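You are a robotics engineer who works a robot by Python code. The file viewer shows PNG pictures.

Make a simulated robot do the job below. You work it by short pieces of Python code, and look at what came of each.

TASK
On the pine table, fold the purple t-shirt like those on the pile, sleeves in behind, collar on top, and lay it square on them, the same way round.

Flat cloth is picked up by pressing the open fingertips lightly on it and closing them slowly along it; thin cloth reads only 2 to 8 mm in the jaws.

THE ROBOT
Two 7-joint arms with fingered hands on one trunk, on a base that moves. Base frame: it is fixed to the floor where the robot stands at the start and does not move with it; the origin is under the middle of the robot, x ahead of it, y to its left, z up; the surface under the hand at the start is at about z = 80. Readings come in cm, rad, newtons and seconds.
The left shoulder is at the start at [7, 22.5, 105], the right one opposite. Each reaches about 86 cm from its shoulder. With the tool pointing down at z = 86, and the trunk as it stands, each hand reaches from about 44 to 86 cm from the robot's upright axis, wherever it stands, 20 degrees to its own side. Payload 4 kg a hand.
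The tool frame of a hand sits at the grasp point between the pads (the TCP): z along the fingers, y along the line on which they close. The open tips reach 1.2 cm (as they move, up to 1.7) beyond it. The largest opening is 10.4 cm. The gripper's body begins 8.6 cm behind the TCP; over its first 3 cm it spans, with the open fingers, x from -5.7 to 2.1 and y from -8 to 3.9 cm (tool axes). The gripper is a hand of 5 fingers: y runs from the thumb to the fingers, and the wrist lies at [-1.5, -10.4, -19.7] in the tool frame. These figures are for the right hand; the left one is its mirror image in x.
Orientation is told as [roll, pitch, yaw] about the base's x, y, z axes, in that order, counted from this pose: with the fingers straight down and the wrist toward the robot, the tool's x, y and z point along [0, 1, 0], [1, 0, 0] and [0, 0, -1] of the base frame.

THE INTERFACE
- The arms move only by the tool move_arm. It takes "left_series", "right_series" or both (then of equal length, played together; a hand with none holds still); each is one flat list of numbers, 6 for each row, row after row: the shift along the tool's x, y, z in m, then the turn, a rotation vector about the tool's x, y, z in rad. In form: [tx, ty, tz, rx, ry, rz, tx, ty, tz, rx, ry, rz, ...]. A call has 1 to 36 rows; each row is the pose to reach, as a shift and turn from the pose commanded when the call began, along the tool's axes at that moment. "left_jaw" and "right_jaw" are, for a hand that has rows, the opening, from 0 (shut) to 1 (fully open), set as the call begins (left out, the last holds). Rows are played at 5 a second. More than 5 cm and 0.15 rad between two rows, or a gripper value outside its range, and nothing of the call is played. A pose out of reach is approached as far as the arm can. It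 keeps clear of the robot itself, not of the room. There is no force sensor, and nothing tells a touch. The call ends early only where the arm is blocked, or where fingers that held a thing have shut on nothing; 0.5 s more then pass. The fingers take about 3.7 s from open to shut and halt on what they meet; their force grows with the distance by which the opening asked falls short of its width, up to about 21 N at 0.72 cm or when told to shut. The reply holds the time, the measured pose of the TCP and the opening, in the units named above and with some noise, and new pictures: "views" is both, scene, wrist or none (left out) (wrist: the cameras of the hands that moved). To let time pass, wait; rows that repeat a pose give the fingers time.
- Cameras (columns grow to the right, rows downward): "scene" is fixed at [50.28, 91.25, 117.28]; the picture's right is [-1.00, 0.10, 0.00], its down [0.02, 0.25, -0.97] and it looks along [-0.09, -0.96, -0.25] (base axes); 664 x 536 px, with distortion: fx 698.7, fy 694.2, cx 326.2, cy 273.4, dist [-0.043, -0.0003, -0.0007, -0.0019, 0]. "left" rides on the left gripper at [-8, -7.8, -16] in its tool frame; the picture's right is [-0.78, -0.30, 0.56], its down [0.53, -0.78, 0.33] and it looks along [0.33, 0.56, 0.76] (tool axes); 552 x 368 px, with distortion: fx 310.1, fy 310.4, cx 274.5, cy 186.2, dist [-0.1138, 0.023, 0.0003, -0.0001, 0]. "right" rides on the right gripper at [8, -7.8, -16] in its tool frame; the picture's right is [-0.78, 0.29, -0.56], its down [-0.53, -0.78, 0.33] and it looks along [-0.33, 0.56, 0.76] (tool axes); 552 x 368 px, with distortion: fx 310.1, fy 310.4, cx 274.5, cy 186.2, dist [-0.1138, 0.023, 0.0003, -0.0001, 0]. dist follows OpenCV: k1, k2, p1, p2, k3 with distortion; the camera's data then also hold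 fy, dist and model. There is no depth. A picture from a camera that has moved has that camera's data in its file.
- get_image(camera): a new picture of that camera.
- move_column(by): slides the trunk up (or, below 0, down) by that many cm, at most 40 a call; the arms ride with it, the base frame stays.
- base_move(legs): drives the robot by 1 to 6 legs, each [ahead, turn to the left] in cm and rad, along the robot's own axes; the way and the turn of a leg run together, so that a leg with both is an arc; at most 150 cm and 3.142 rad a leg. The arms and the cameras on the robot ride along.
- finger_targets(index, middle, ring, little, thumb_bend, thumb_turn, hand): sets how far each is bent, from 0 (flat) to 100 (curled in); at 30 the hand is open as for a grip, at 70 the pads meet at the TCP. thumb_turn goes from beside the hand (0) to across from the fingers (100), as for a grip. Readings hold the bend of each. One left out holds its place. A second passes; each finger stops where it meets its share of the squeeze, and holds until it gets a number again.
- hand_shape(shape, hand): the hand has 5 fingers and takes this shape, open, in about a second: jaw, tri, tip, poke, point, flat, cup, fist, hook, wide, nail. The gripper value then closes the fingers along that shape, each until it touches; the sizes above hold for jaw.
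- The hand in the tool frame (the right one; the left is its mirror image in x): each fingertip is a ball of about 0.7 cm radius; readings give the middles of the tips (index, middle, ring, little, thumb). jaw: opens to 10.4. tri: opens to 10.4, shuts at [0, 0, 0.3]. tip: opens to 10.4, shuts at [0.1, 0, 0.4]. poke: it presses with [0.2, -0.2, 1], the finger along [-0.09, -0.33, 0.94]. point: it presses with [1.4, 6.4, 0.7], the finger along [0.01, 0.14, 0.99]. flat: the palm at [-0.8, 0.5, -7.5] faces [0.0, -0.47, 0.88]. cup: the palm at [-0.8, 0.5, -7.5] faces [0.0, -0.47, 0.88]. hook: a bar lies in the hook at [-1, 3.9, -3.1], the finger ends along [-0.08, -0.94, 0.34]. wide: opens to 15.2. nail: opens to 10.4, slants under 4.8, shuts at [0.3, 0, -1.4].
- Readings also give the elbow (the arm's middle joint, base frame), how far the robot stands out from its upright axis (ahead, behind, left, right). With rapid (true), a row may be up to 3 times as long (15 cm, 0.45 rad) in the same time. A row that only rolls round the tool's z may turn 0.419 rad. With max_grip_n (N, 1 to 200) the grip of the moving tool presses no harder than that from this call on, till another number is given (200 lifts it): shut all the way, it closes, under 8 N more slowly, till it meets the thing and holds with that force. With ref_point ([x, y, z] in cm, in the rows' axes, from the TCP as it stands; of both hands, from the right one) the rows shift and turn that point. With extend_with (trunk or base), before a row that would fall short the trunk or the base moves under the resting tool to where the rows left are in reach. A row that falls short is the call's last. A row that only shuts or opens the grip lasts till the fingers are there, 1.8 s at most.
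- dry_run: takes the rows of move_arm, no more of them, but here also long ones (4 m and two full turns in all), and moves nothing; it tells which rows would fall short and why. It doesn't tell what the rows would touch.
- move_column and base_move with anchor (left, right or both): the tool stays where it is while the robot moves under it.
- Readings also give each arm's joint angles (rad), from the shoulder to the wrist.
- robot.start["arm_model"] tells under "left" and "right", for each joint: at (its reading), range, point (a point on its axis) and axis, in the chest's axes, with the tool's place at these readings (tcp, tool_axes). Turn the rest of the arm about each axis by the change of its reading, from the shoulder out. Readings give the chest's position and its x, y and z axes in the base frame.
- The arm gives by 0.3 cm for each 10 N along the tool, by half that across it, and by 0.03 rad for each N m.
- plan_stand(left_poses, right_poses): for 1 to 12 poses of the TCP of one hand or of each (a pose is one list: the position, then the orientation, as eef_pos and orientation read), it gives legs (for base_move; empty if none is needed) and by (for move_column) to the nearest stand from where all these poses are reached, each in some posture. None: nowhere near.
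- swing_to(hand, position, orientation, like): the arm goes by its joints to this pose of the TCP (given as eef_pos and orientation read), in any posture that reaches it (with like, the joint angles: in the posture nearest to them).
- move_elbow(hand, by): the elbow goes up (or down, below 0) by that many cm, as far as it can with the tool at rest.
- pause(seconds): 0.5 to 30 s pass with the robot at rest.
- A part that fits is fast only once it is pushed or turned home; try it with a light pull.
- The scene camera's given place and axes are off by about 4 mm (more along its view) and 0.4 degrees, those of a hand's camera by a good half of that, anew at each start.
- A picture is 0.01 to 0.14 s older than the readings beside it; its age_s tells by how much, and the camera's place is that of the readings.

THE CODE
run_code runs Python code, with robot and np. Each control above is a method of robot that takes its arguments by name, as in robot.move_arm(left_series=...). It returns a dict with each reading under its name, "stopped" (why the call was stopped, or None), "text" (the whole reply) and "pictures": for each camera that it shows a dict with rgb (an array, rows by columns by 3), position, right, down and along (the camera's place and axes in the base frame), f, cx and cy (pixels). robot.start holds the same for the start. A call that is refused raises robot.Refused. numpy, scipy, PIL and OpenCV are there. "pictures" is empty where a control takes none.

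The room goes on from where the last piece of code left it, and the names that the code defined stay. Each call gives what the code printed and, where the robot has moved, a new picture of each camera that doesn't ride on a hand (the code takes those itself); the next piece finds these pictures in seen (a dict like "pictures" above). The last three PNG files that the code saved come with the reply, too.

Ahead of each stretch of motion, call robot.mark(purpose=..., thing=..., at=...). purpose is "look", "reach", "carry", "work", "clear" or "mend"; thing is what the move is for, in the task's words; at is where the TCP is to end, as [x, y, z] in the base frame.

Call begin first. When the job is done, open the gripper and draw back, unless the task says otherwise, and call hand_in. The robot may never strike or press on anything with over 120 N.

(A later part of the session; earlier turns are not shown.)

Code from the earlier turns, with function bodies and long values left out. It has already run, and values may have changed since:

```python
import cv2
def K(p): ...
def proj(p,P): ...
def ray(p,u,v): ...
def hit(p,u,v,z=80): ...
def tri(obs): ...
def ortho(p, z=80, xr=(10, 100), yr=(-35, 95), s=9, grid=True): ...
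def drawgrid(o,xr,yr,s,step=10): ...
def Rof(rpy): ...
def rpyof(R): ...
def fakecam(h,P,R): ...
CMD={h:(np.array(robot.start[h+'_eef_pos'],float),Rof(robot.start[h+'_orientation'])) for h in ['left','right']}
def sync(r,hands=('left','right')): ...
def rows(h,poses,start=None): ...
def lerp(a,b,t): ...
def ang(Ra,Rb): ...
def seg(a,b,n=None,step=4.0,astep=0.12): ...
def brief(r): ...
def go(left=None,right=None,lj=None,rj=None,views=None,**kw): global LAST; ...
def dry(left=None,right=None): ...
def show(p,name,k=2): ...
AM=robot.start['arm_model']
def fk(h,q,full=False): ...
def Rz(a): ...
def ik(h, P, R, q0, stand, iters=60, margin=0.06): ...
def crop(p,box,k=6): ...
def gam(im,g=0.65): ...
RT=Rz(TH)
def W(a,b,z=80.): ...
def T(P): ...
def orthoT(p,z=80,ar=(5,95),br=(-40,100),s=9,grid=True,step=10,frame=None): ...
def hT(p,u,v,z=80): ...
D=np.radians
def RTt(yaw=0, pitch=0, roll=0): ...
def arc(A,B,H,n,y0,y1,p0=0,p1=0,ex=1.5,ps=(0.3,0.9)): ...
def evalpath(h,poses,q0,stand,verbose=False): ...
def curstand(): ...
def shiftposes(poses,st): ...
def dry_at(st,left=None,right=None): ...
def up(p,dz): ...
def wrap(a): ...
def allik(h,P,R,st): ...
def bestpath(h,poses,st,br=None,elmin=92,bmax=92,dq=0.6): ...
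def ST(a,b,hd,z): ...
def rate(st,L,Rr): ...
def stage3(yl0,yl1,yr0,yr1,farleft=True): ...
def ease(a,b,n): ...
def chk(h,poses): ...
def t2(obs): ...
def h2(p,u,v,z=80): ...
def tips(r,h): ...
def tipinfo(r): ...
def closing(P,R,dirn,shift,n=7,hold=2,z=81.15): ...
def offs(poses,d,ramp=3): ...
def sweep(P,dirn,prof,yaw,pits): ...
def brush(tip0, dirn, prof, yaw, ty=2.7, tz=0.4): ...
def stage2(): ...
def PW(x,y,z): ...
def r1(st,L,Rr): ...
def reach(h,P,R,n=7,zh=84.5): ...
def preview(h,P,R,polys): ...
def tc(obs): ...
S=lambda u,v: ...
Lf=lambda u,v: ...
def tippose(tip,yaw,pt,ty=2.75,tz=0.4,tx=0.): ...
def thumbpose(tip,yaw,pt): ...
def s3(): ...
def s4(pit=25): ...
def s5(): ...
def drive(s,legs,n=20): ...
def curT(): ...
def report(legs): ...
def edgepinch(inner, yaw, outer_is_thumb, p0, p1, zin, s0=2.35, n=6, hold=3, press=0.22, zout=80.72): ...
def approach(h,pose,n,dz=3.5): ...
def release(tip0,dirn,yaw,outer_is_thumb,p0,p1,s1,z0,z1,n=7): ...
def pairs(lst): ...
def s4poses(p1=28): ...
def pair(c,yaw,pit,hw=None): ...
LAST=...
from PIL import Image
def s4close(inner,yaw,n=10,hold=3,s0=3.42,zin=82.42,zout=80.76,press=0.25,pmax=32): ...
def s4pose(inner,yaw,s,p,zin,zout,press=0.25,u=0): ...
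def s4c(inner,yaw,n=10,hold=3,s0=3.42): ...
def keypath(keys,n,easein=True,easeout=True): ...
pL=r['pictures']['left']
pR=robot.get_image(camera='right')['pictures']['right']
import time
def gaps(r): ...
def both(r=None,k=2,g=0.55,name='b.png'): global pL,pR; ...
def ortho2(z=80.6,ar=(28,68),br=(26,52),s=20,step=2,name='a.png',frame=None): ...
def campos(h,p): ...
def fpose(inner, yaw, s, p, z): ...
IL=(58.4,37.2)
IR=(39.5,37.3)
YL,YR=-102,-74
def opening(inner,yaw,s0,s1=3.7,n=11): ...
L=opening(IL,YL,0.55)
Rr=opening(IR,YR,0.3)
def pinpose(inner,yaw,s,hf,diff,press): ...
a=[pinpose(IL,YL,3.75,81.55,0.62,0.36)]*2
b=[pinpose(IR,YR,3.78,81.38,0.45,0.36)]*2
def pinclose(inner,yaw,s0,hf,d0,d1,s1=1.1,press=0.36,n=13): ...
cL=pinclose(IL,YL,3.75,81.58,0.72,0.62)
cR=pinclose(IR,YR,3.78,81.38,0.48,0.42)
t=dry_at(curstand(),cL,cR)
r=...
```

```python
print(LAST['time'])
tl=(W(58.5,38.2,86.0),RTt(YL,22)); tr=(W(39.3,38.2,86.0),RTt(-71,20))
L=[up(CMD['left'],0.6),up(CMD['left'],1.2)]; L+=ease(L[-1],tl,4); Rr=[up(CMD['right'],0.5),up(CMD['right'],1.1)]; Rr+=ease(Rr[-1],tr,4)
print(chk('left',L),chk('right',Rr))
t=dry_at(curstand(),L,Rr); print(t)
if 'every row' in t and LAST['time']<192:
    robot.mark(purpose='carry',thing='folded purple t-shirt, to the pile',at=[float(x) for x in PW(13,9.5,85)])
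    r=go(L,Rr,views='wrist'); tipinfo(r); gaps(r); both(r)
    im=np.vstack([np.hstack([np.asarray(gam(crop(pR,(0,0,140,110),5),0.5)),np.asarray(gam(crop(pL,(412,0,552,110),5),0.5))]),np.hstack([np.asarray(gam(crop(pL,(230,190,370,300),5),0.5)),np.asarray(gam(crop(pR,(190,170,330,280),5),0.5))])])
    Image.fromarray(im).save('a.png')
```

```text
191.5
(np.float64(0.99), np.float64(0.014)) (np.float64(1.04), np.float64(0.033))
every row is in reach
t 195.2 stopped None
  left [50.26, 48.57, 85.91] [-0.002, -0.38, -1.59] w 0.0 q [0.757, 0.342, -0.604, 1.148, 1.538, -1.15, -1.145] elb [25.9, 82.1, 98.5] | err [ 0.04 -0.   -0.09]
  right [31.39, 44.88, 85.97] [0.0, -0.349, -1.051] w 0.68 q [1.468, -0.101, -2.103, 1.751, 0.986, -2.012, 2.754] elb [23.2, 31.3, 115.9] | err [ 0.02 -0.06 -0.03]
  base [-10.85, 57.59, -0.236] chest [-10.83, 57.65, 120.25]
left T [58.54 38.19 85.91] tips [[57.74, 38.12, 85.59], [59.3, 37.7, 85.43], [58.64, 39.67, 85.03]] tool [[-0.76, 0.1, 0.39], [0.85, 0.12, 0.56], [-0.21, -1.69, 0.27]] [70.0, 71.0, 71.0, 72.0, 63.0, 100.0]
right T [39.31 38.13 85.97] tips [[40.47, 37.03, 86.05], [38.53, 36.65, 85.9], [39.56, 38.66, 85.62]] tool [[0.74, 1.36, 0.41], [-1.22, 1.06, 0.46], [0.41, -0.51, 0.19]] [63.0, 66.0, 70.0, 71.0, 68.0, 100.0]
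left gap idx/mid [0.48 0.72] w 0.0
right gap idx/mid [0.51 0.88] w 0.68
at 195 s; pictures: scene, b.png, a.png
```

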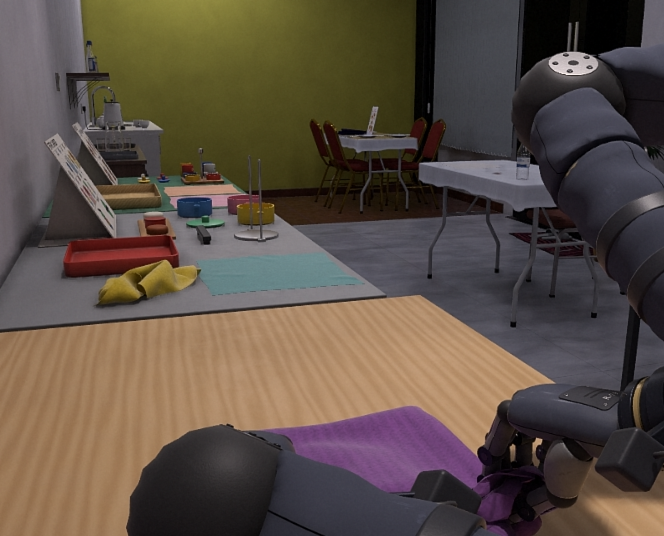

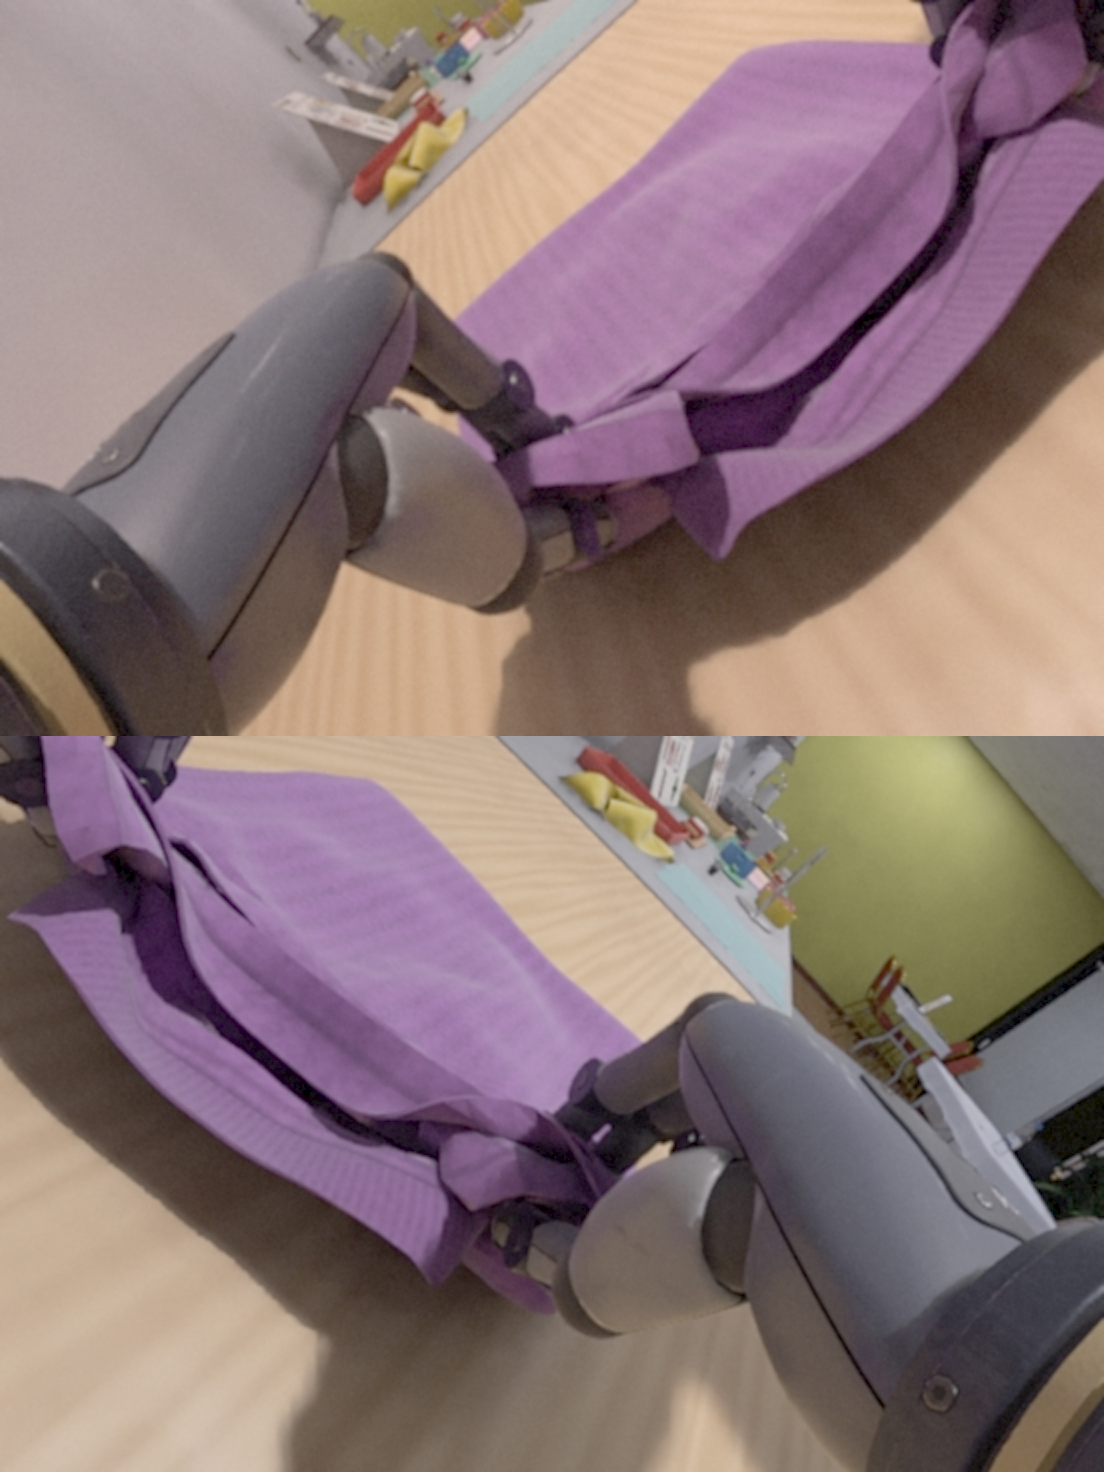

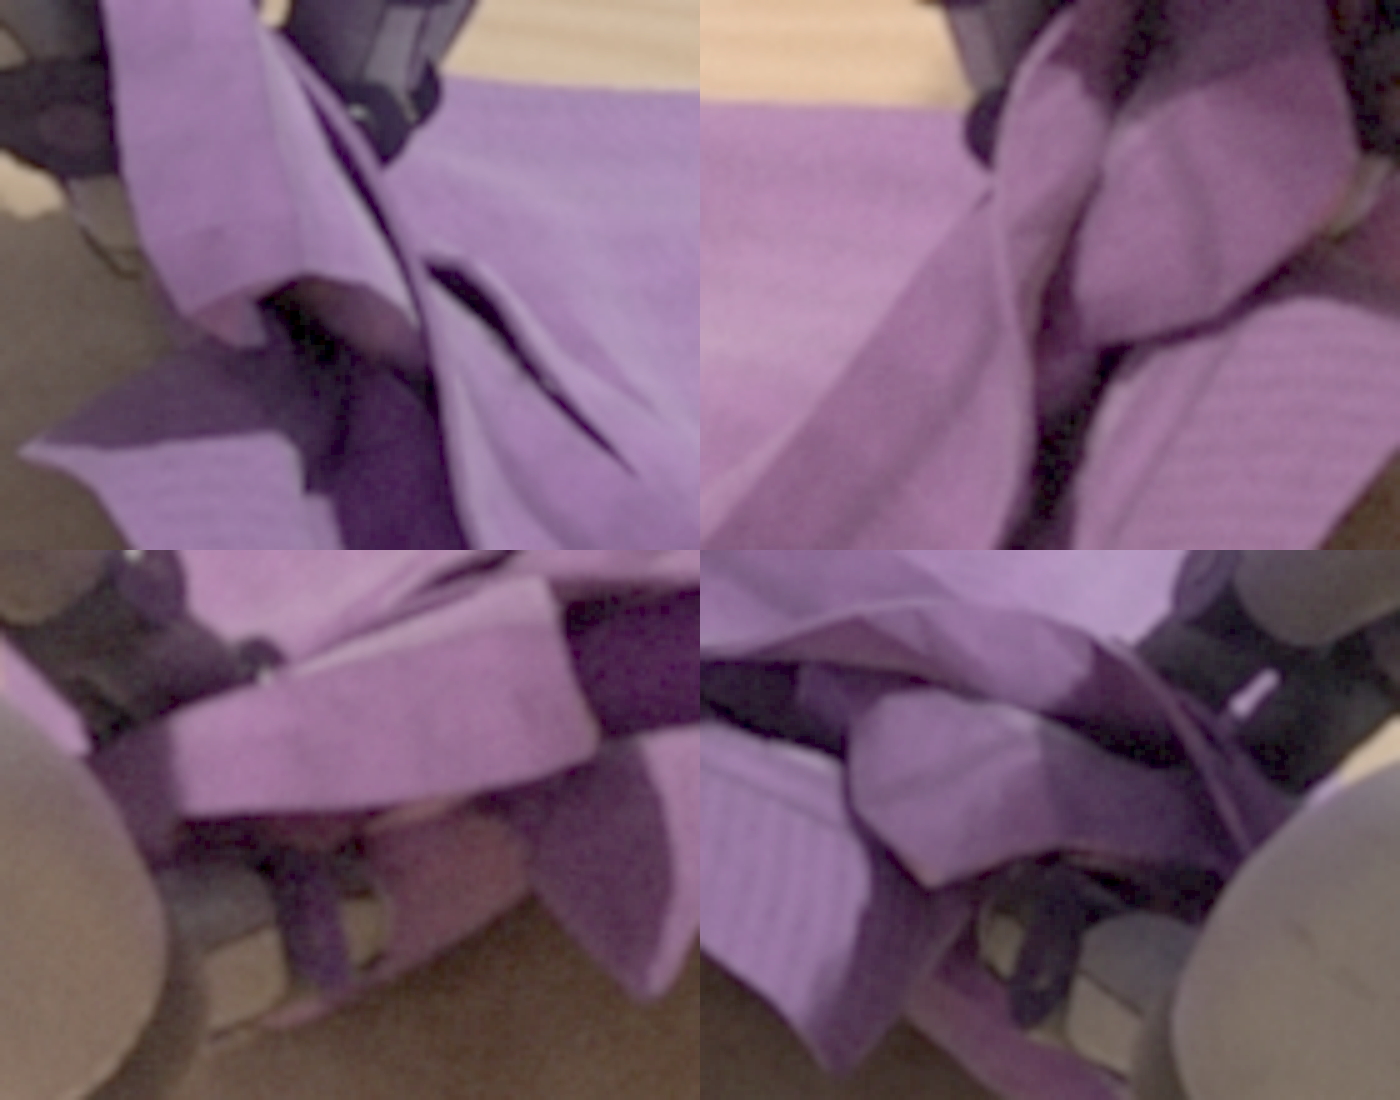

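```python
def avg(cam,n=8):
    ps=[robot.get_image(camera=cam)['pictures'][cam] for _ in range(n)]
    p=dict(ps[-1]); p['f32']=np.mean([q['rgb'].astype(np.float32) for q in ps],0); p['rgb']=p['f32'].round().astype(np.uint8); return p
aL_,aR_=avg('left'),avg('right')
def zoom(p,box,k=9,top=0.45,g=0.6):
    x0,y0,x1,y1=box; a=cv2.resize(p['f32'][y0:y1,x0:x1],None,fx=k,fy=k,interpolation=cv2.INTER_CUBIC)/255
    return (np.clip(a/top,0,1)**g*255).astype(np.uint8)
Image.fromarray(np.vstack([zoom(aL_,(240,210,370,295)),zoom(aR_,(205,205,335,290))])).save('a.png')
r=robot.pause(seconds=0.5); LAST=r; gaps(r)
X,e=tri([(aL_,360,277),(aR_,4,90)]); print('far collar tip',T(X).round(2),e)
```

```text
left gap idx/mid [0.48 0.72] w 0.0
right gap idx/mid [0.51 0.8 ] w 0.63
far collar tip [55.71 42.7  84.32] [array([1.2, 1.4]), array([ 1.4, -1.1])]
at 196 s; pictures: scene, a.png
```

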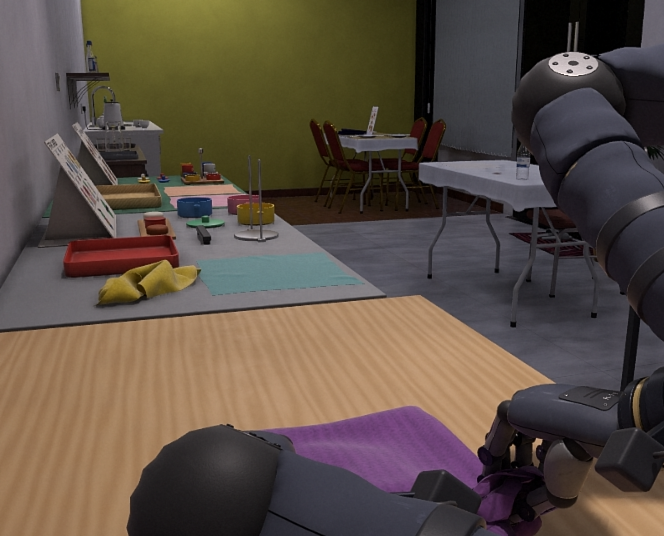

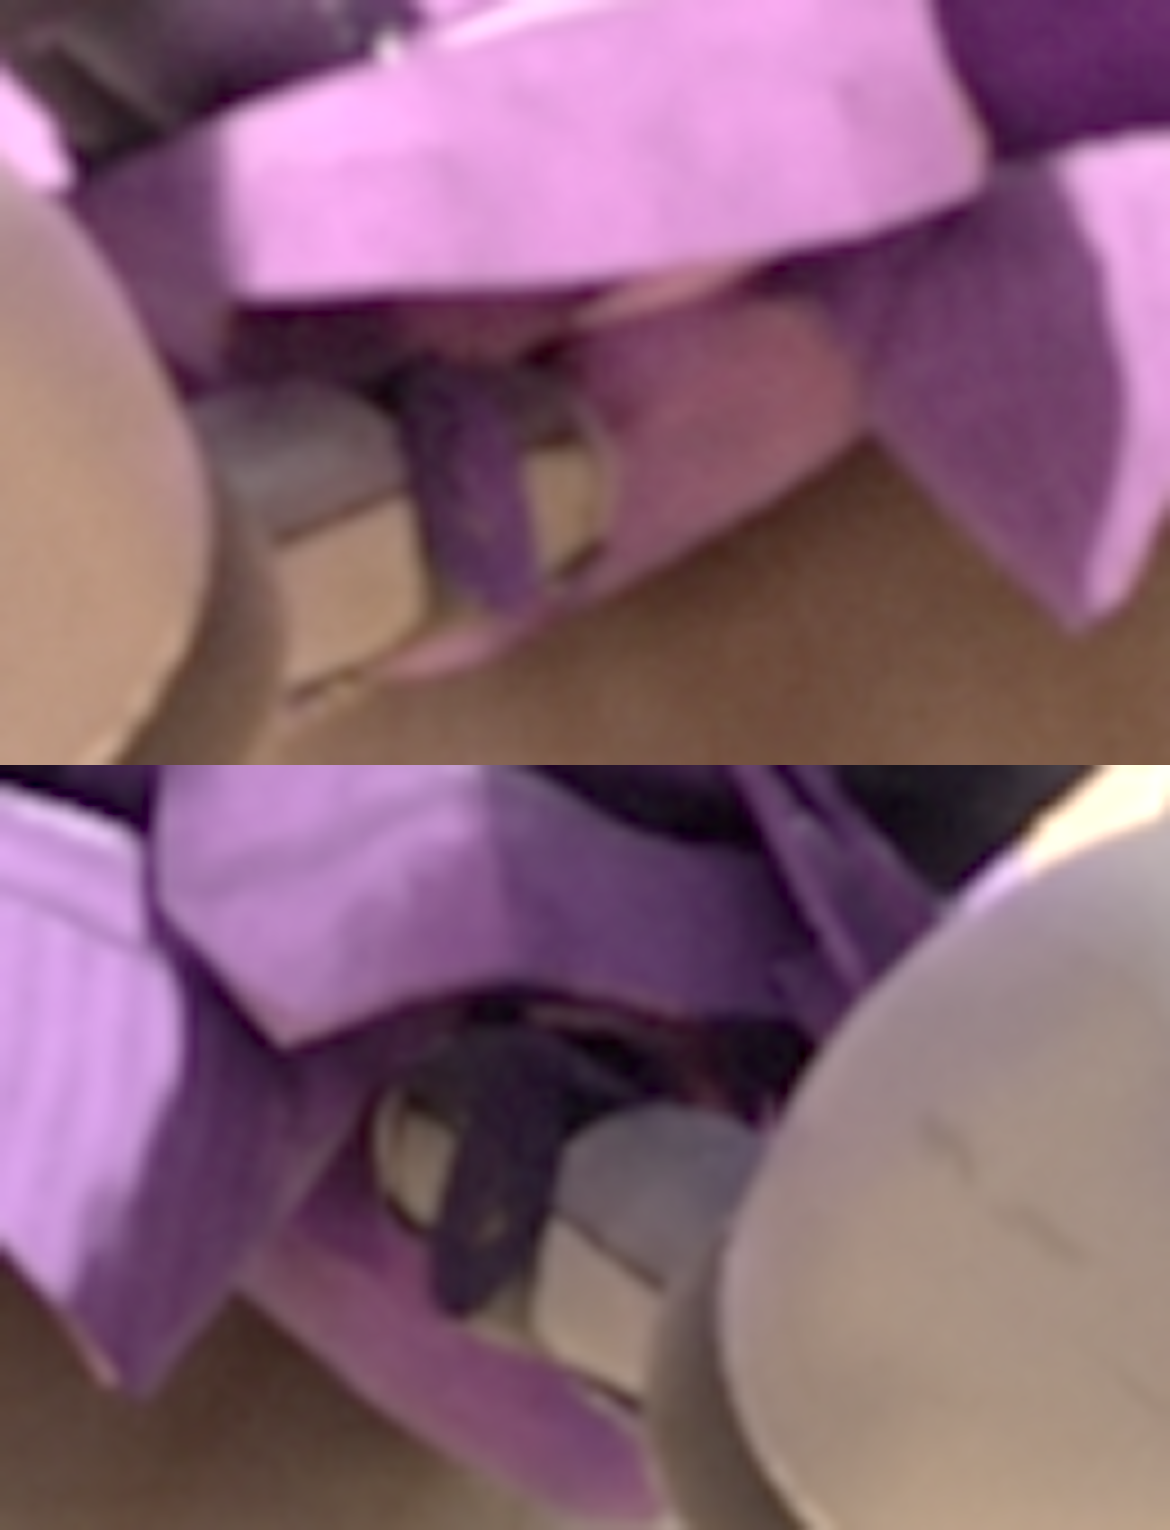

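```python
GL=np.array([0,-0.8,0.4]); GR=np.array([0,0.4,0.35])
def gpair(c,yaw,pit,hw=9.6,tl=12,tr=24):
    lft=np.array([-np.sin(D(yaw)),np.cos(D(yaw)),0]); c=np.array(c,float)
    RL,RR=RTt(yaw-tl,pit),RTt(yaw+tr,pit)
    return (W(*(c+lft*hw))-RL@GL,RL),(W(*(c-lft*hw))-RR@GR,RR)
def gpairs(lst,**k):
    o=[gpair(*x,**k) for x in lst]; return [a for a,b in o],[b for a,b in o]
tl,tr=gpair((48.9,35.8,97),-87,24)
L=ease(CMD['left'],tl,7); Rr=ease(CMD['right'],tr,7)
print(chk('left',L),chk('right',Rr),[round(float(np.linalg.norm(a[0]+a[1]@GL-b[0]-b[1]@GR)),2) for a,b in zip([CMD['left']]+L,[CMD['right']]+Rr)])
t=dry_at(curstand(),L,Rr); print(t)
if 'every row' in t:
    r=go(L,Rr,views='both'); gaps(r); both(r)
    bL_,bR_=avg('left',6),avg('right',6)
    Image.fromarray(np.vstack([zoom(bL_,(240,210,370,295)),zoom(bR_,(205,205,335,290))])).save('a.png')
```

```text
(np.float64(1.99), np.float64(0.01)) (np.float64(1.91), np.float64(0.026)) [19.2, 19.2, 19.2, 19.2, 19.2, 19.2, 19.2, 19.2]
every row is in reach
t 198.2 stopped None
  left [50.59, 46.11, 97.65] [0.0, -0.417, -1.539] w 0.0 q [0.887, 0.361, -0.6, 1.326, 1.494, -1.176, -0.836] elb [28.4, 82.1, 101.8] | err [ 0.   -0.03 -0.04]
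  right [31.64, 42.43, 97.07] [0.0, -0.415, -0.906] w 0.61 q [1.791, -0.016, -2.053, 2.032, 1.101, -2.007, 2.684] elb [22.6, 28.6, 126.6] | err [ 0.02 -0.07 -0.09]
  base [-10.85, 57.59, -0.236] chest [-10.84, 57.66, 120.28]
left gap idx/mid [0.48 0.72] w 0.0
right gap idx/mid [0.53 0.83] w 0.61
at 199 s; pictures: scene, b.png, a.png
```

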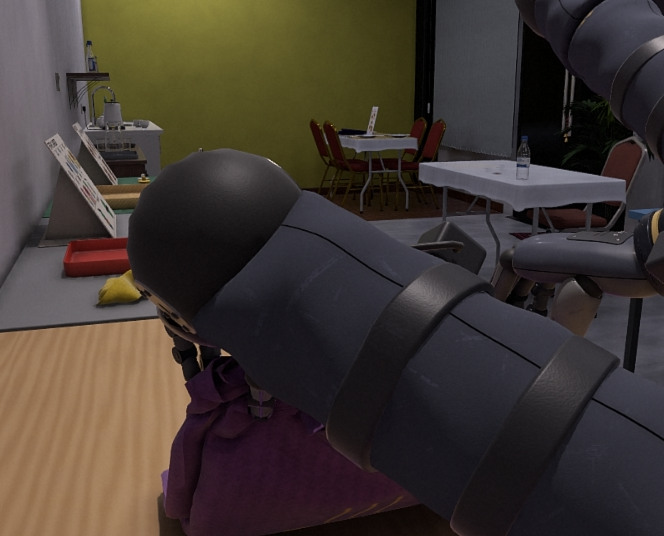

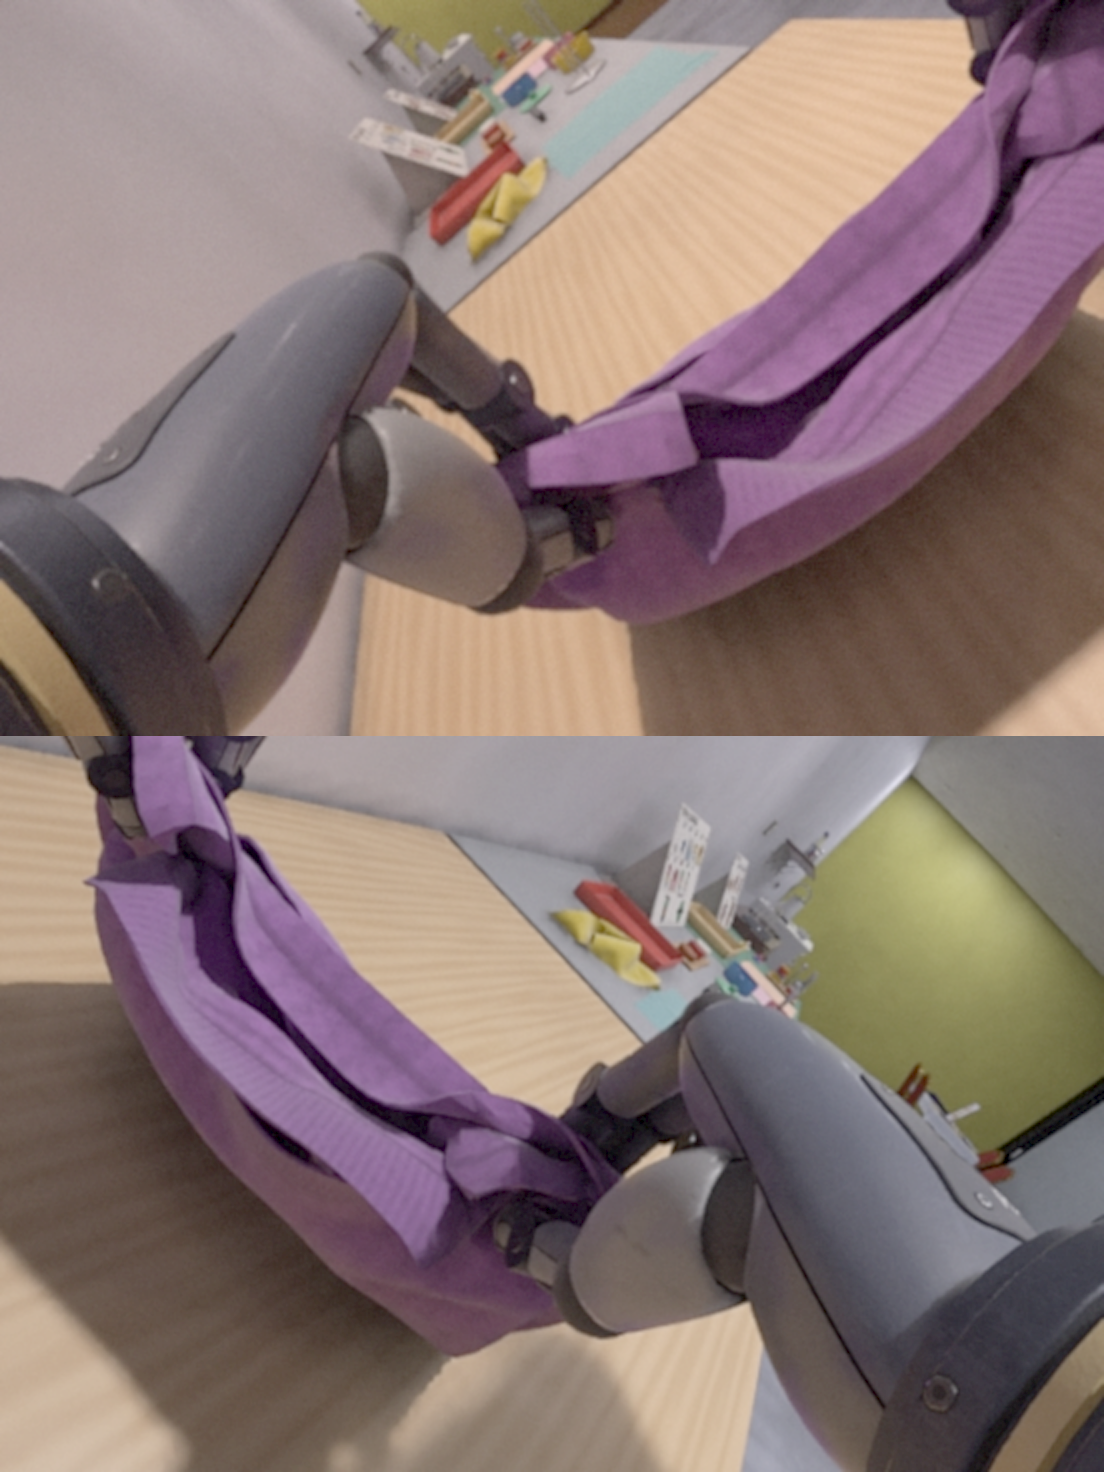

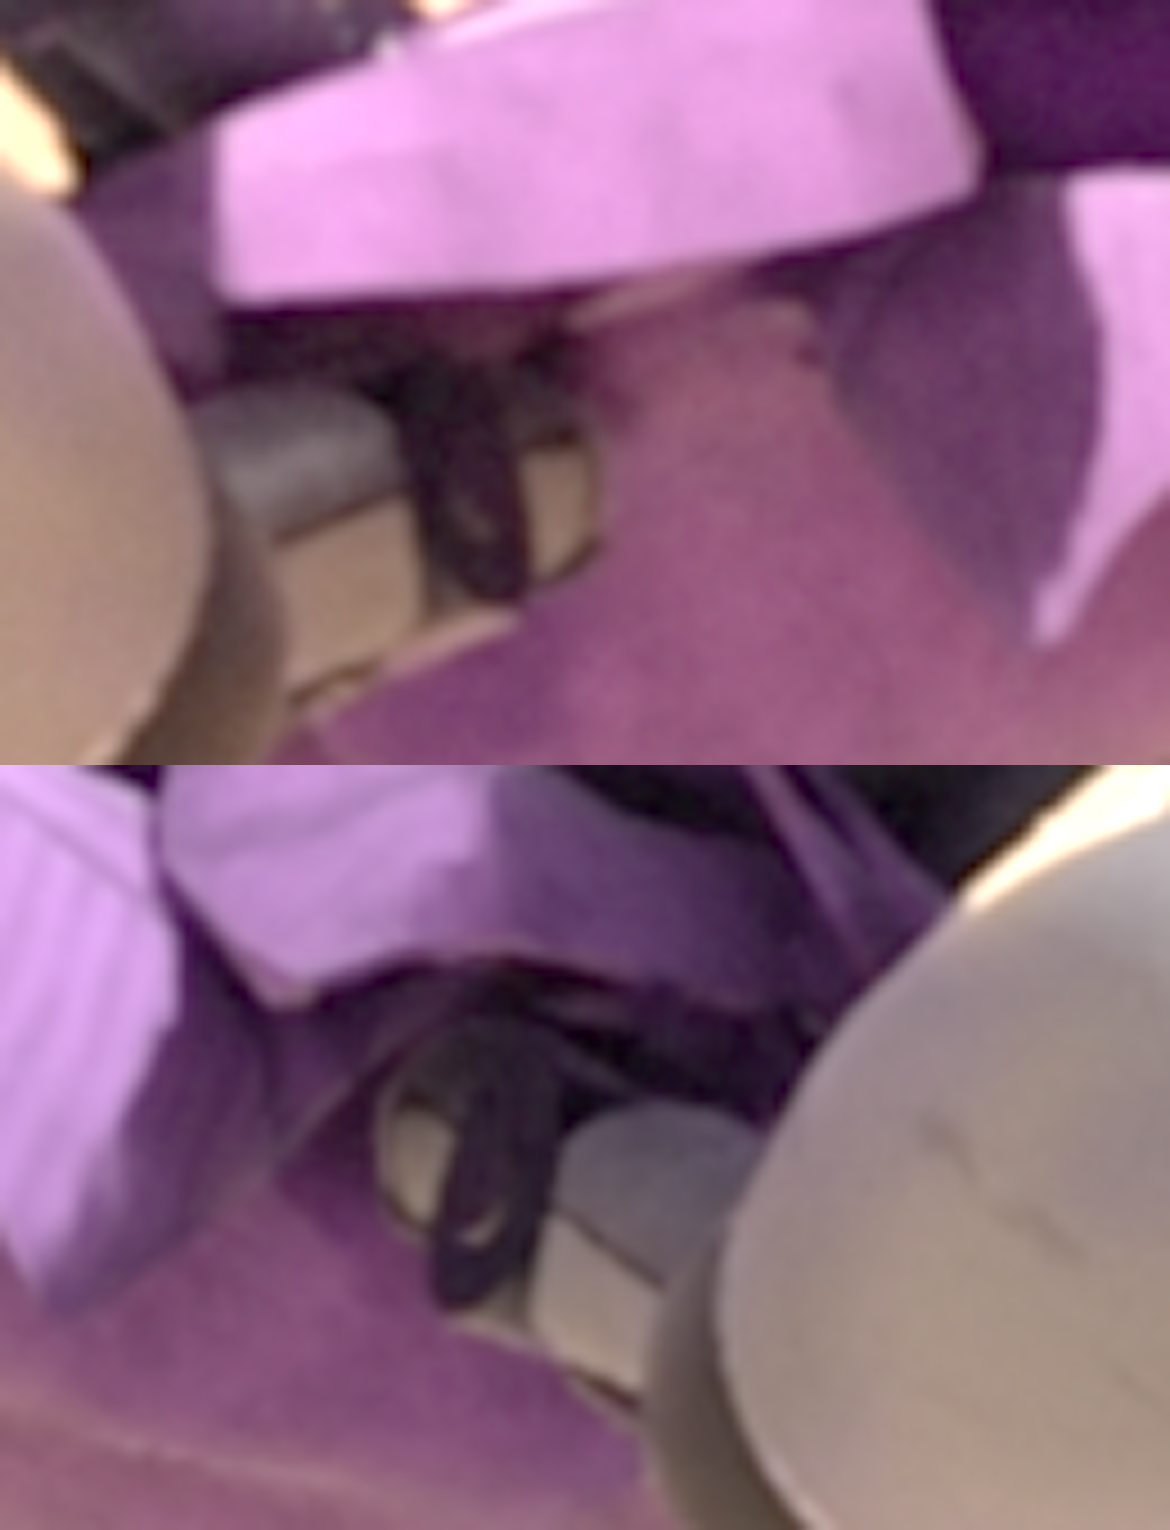

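```python
k2=[((48.9,35.8,97),-87,24),((48.6,34.5,107),-83,26),((47.6,34,114.5),-73,28),((46,35,116.5),-52,29),((44.5,35,116.5),-28,30)]
kp=keypath(k2,20); L2,R2=gpairs(kp)
print(chk('left',L2),chk('right',R2)); print(dry_at(curstand(),L2,R2))
s=curT(); print(s[0],s[1],np.degrees(s[2]))
def PT(x,y,z): return T(PW(x,y,z))
print('pile near edge',PT(-17,0,0),'lay end',PT(12,0,0))
# where does a base turn in place carry the pair?
c=np.array([44.5,35.0])-s[:2]; print('pair radius',np.linalg.norm(c),'bearing',np.degrees(np.arctan2(c[1],c[0])))
for x in (-22,-19,-17):
    c=PT(x,0,0)[:2]-s[:2]; print(x,'radius',np.linalg.norm(c).round(1),'bearing',np.degrees(np.arctan2(c[1],c[0])).round(1))
```

```text
(np.float64(3.0), np.float64(0.084)) (np.float64(3.05), np.float64(0.084))
every row is in reach
0.2588107971676842 58.66953397608736 -24.70973517544453
pile near edge [47.28136643 69.0299822   0.        ] lay end [75.95530148 73.36650716  0.        ]
pair radius 50.174990390890564 bearing -28.147282390247128
-22 radius 43.2 bearing 12.9
-19 radius 46.2 bearing 12.6
-17 radius 48.2 bearing 12.4
at 199 s; pictures: scene
```

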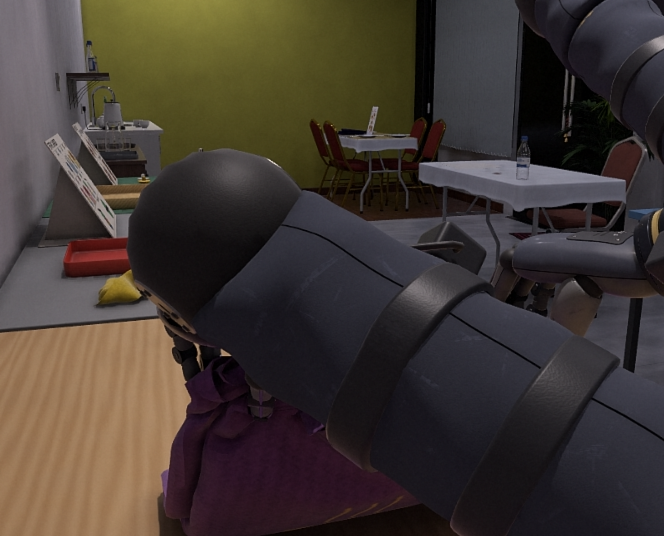

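```python
kp=keypath(k2,24); L2,R2=gpairs(kp)
r=go(L2,R2,views='both'); gaps(r); both(r); pS=r['pictures']['scene']
gam(crop(pS,(0,0,664,536),2),0.6).save('c.png')
```

```text
t 204.1 stopped None
  left [40.39, 51.73, 117.14] [-0.004, -0.524, -0.506] w 0.0 q [1.091, 0.442, -0.707, 2.32, 0.466, -1.759, 0.831] elb [31.3, 83.8, 107.7] | err [ 0.06  0.01 -0.11]
  right [33.87, 33.45, 116.47] [-0.002, -0.524, 0.122] w 0.58 q [2.353, 1.018, -2.093, 2.423, 0.761, -0.894, 1.466] elb [-2.3, 4.4, 132.9] | err [ 0.13 -0.1  -0.13]
  base [-10.85, 57.59, -0.236] chest [-10.81, 57.68, 120.32]
left gap idx/mid [0.64 0.64] w 0.0
right gap idx/mid [0.46 0.81] w 0.58
at 204 s; pictures: scene, b.png, c.png
```

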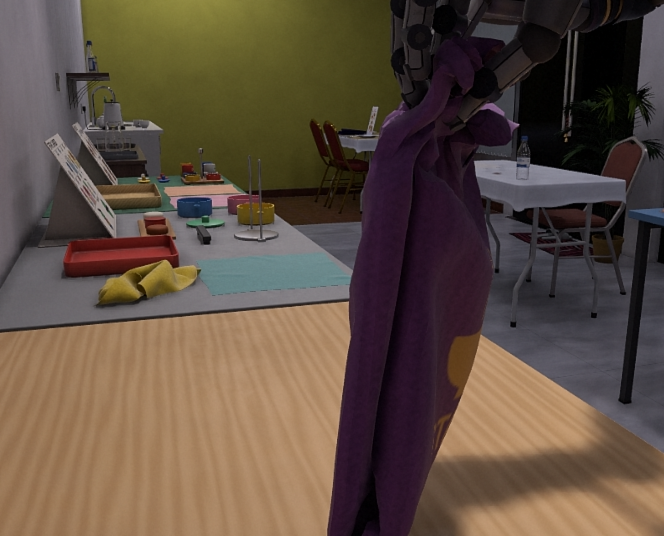

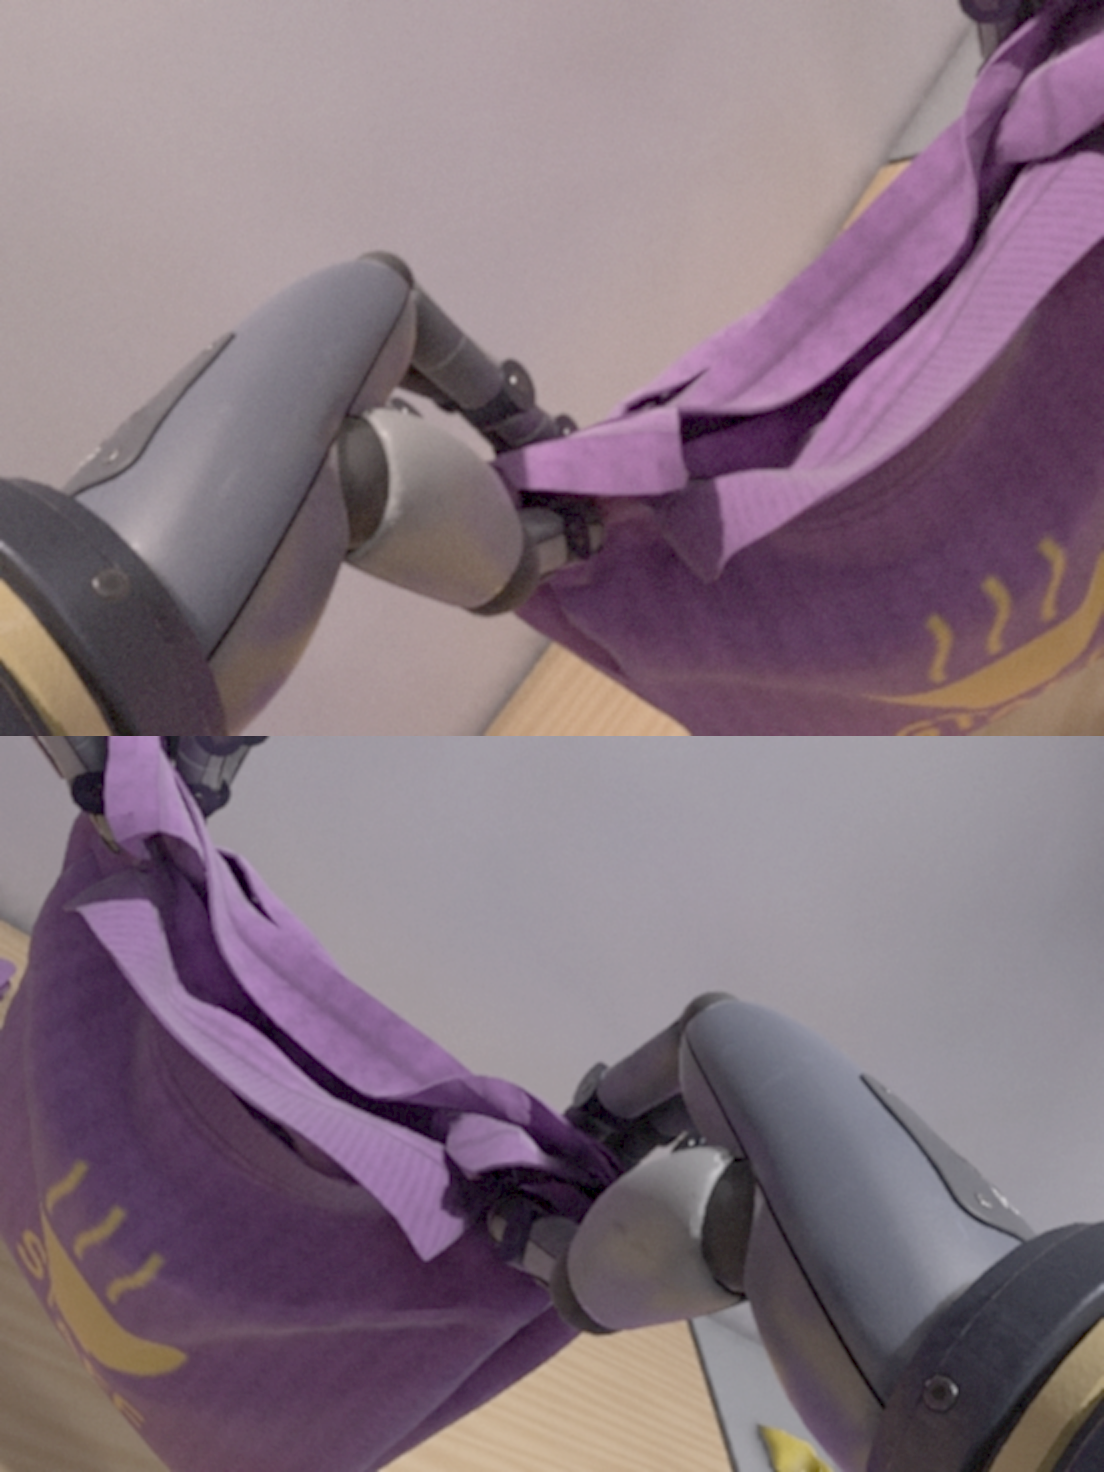

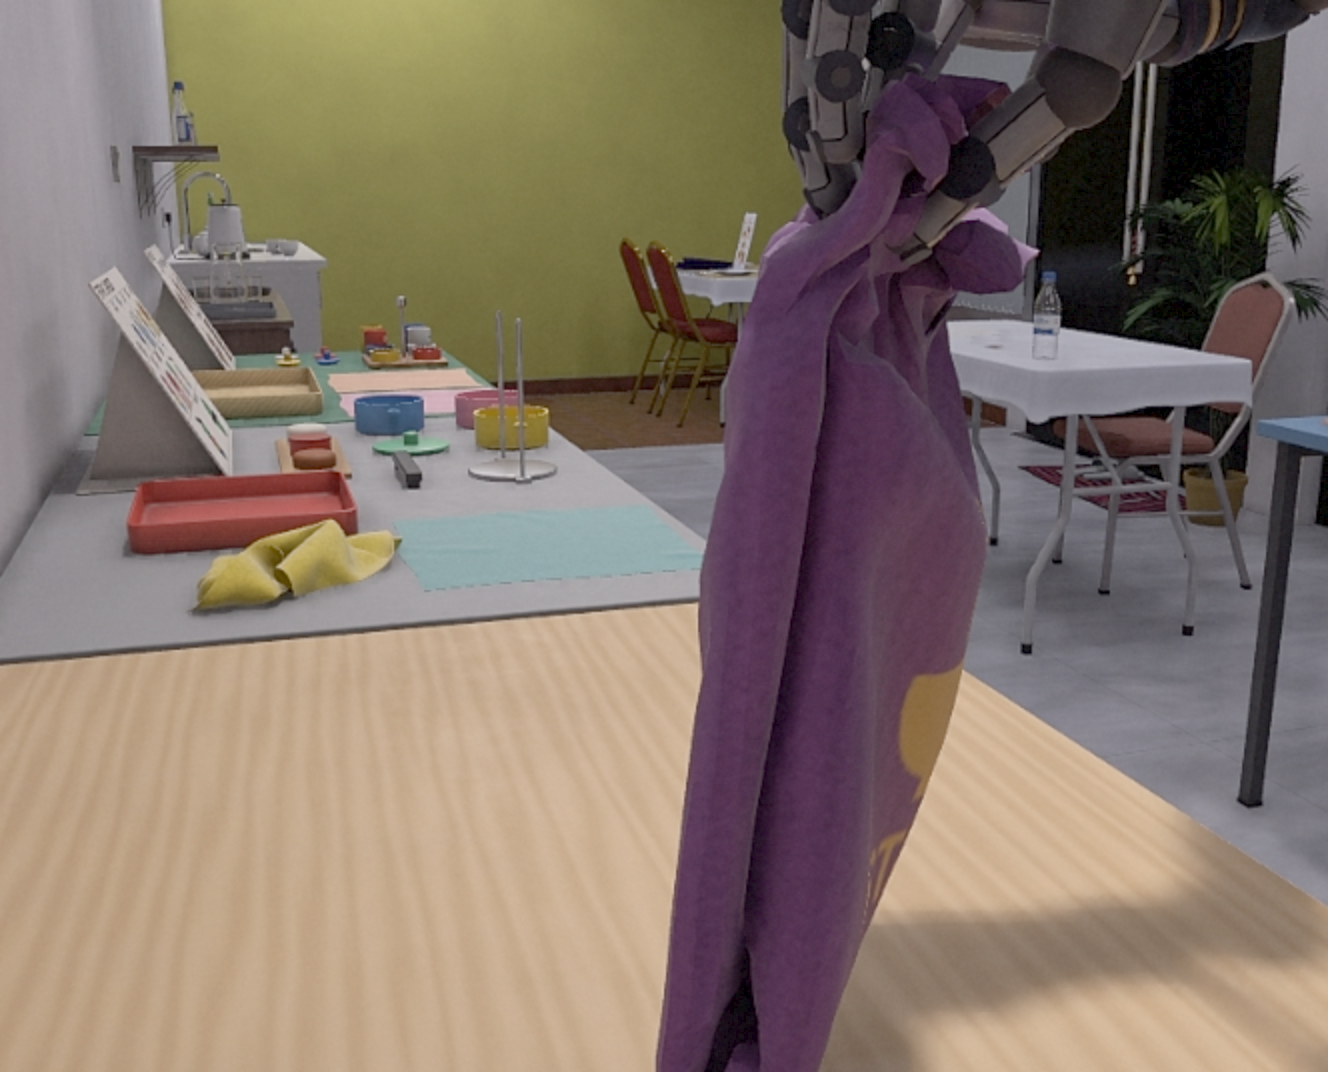

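```python
def ppair(x,y,z,pit,dyaw=0,**k):
    c=PT(x,y,0); return gpair((c[0],c[1],z),PH_+dyaw,pit,**k)
PH_=8.6
def ppairs(lst,**k):
    o=[ppair(*x,**k) for x in lst]; return [a for a,b in o],[b for a,b in o]
lay=[(-18,0,116.5,16),(-18,0,113,15),(-12,0,107.5,14),(-6,0,101.5,12),(0,0,95.5,10),(6,0,89.5,7),(12,0,84.6,4),(18,0,86,10)]
LL,RR=ppairs(lay)
t0=time.time()
for a in (-4,0,4,8):
    for hd in (0,8,14):
        out=[]
        for cz in (112,120,128):
            st=ST(a,58.7+a*0.15,hd,cz)
            out.append((cz,[float(round(bestpath('left',LL[i:j],st,1,bmax=93)[0],2)) for i,j in ((0,4),(4,8))],[float(round(bestpath('right',RR[i:j],st,1)[0],2)) for i,j in ((0,4),(4,8))]))
        print(a,hd,out)
    if time.time()-t0>100: break
```

```text
-4 0 [(112, [-0.18, -9.0], [0.45, -9.0]), (120, [-0.12, -9.0], [0.45, -9.0]), (128, [0.01, -9.0], [0.41, -9.0])]
-4 8 [(112, [-0.12, -9.0], [0.45, -9.0]), (120, [-0.09, -9.0], [0.34, -9.0]), (128, [0.05, -9.0], [0.29, -9.0])]
-4 14 [(112, [-0.05, -9.0], [0.38, -9.0]), (120, [-0.03, -9.0], [0.26, -9.0]), (128, [0.11, -9.0], [0.2, -9.0])]
0 0 [(112, [-0.26, 0.02], [0.44, -9.0]), (120, [-0.23, 0.07], [0.32, -9.0]), (128, [-0.09, -9.0], [0.27, -9.0])]
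0 8 [(112, [-0.18, -9.0], [0.33, -9.0]), (120, [-0.17, -9.0], [0.21, -9.0]), (128, [-0.03, -9.0], [0.15, -9.0])]
0 14 [(112, [-0.07, -9.0], [0.26, 0.06]), (120, [-0.11, -9.0], [0.13, -9.0]), (128, [0.02, -9.0], [0.07, -9.0])]
4 0 [(112, [-0.33, -0.05], [0.31, -9.0]), (120, [-0.29, 0.08], [0.19, -9.0]), (128, [-0.19, 0.16], [0.13, -9.0])]
4 8 [(112, [-0.28, -0.06], [0.22, 0.17]), (120, [-0.2, 0.13], [0.08, 0.06]), (128, [-0.14, -9.0], [0.02, -9.0])]
4 14 [(112, [-0.17, -0.01], [0.15, 0.33]), (120, [-0.11, -9.0], [0.01, 0.22]), (128, [-0.08, -9.0], [-0.06, 0.05])]
8 0 [(112, [-0.36, -0.09], [0.2, 0.21]), (120, [-0.35, 0.04], [0.07, 0.11]), (128, [-0.26, 0.31], [0.01, -9.0])]
8 8 [(112, [-0.39, -0.11], [0.11, 0.43]), (120, [-0.25, 0.05], [-0.03, 0.32]), (128, [-0.21, 0.21], [-0.1, 0.14])]
8 14 [(112, [-0.26, -0.11], [0.05, 0.45]), (120, [-0.16, 0.1], [-0.11, 0.45]), (128, [-0.15, 0.06], [-0.18, 0.29])]
at 204 s; pictures: none, as the robot has not moved
```

```python
def marg(h,pose,st,bmax=92):
    s=allik(h,pose[0],pose[1],st)
    if s is None: return -9,None,None
    e=s[2]@RT; m=np.minimum(np.minimum(s[1][1],(e[:,2]-92)/15),(bmax-e[:,1])/15); i=m.argmax()
    return m[i],s[0][1][i],e[i]
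print(np.array(AM['left']['range']).round(2).tolist())
res=[]
for a in (-14,-10,-6,-2,2):
  for b in (48,52,55,58.5):
    for hd in (0,7,14,21,28):
      for cz in (112,120,128):
        st=ST(a,b,hd,cz)
        for pit in (15,25):
            ms=[min(marg('left',l,st)[0],marg('right',r_,st)[0]) for l,r_ in [ppair(-18,0,116.5,pit),ppair(-6,0,101.5,pit-5)]]
            res.append((round(min(ms),2),a,b,hd,cz,pit))
res.sort(reverse=True)
for pit in (15,25): print([x for x in res if x[5]==pit][:14])
print([x for x in res if x[2]==58.5][:12])
res2=[]
for a in (2,5,8,11,14):
  for b in (50,54,57,60):
    for hd in (0,7,14,21,28):
      for cz in (106,112,120,128):
        st=ST(a,b,hd,cz)
        ms=[min(marg('left',l,st)[0],marg('right',r_,st)[0]) for l,r_ in [ppair(-4,0,99.5,18),ppair(12,0,84.6,6),ppair(17,0,85.5,14)]]
        res2.append((round(min(ms),2),a,b,hd,cz))
res2.sort(reverse=True); print(res2[:25])
```

```text
[[-1.15, 2.97], [-0.4, 2.57], [-2.57, 2.57], [0.03, 2.51], [-2.86, 2.86], [-2.01, 2.01], [-3.0, 3.0]]
[(np.float64(0.38), -14, 48, 14, 128, 15), (np.float64(0.37), -10, 48, 21, 128, 15), (np.float64(0.37), -14, 52, 14, 128, 15), (np.float64(0.34), -10, 52, 21, 128, 15), (np.float64(0.33), -14, 55, 14, 128, 15), (np.float64(0.32), -14, 58.5, 14, 128, 15), (np.float64(0.31), -10, 48, 28, 120, 15), (np.float64(0.31), -10, 48, 14, 128, 15), (np.float64(0.31), -14, 52, 7, 128, 15), (np.float64(0.3), -6, 48, 21, 128, 15), (np.float64(0.3), -10, 55, 21, 128, 15), (np.float64(0.3), -10, 52, 28, 128, 15), (np.float64(0.3), -10, 52, 28, 120, 15), (np.float64(0.3), -14, 48, 14, 120, 15)]
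[(np.float64(0.54), -14, 48, 14, 128, 25), (np.float64(0.48), -14, 52, 14, 128, 25), (np.float64(0.46), -14, 48, 7, 128, 25), (np.float64(0.45), -10, 48, 14, 128, 25), (np.float64(0.45), -14, 52, 7, 128, 25), (np.float64(0.42), -14, 55, 7, 128, 25), (np.float64(0.42), -14, 48, 21, 120, 25), (np.float64(0.42), -14, 48, 14, 120, 25), (np.float64(0.41), -14, 58.5, 7, 128, 25), (np.float64(0.41), -14, 55, 14, 128, 25), (np.float64(0.4), -10, 52, 14, 128, 25), (np.float64(0.4), -10, 48, 7, 128, 25), (np.float64(0.4), -14, 52, 21, 128, 25), (np.float64(0.39), -10, 48, 21, 120, 25)]
[(np.float64(0.41), -14, 58.5, 7, 128, 25), (np.float64(0.35), -14, 58.5, 14, 128, 25), (np.float64(0.35), -14, 58.5, 0, 128, 25), (np.float64(0.32), -10, 58.5, 7, 128, 25), (np.float64(0.32), -14, 58.5, 14, 128, 15), (np.float64(0.32), -14, 58.5, 14, 120, 25), (np.float64(0.31), -10, 58.5, 14, 128, 25), (np.float64(0.29), -10, 58.5, 21, 128, 15), (np.float64(0.28), -14, 58.5, 21, 128, 25), (np.float64(0.27), -10, 58.5, 21, 120, 25), (np.float64(0.26), -14, 58.5, 21, 128, 15), (np.float64(0.26), -14, 58.5, 21, 120, 15)]
[(np.float64(0.3), 11, 54, 14, 128), (np.float64(0.29), 14, 50, 14, 128), (np.float64(0.27), 11, 57, 14, 128), (np.float64(0.26), 14, 54, 14, 128), (np.float64(0.26), 11, 50, 14, 128), (np.float64(0.25), 14, 50, 21, 128), (np.float64(0.25), 11, 57, 7, 128), (np.float64(0.25), 11, 54, 7, 128), (np.float64(0.24), 11, 60, 14, 128), (np.float64(0.24), 11, 60, 7, 128), (np.float64(0.21), 14, 50, 7, 128), (np.float64(0.21), 8, 60, 7, 128), (np.float64(0.2), 14, 57, 14, 128), (np.float64(0.17), 14, 54, 7, 128), (np.float64(0.16), 14, 57, 7, 128), (np.float64(0.16), 14, 54, 21, 128), (np.float64(0.16), 11, 60, 0, 128), (np.float64(0.16), 8, 60, 14, 128), (np.float64(0.15), 14, 60, 14, 128),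 (np.float64(0.15), 14, 60, 7, 128), (np.float64(0.15), 11, 60, 21, 128), (np.float64(0.15), 11, 57, 21, 128), (np.float64(0.15), 11, 57, 0, 128), (np.float64(0.15), 8, 57, 14, 128), (np.float64(0.15), 8, 57, 7, 128)]
at 204 s; pictures: none, as the robot has not moved
```

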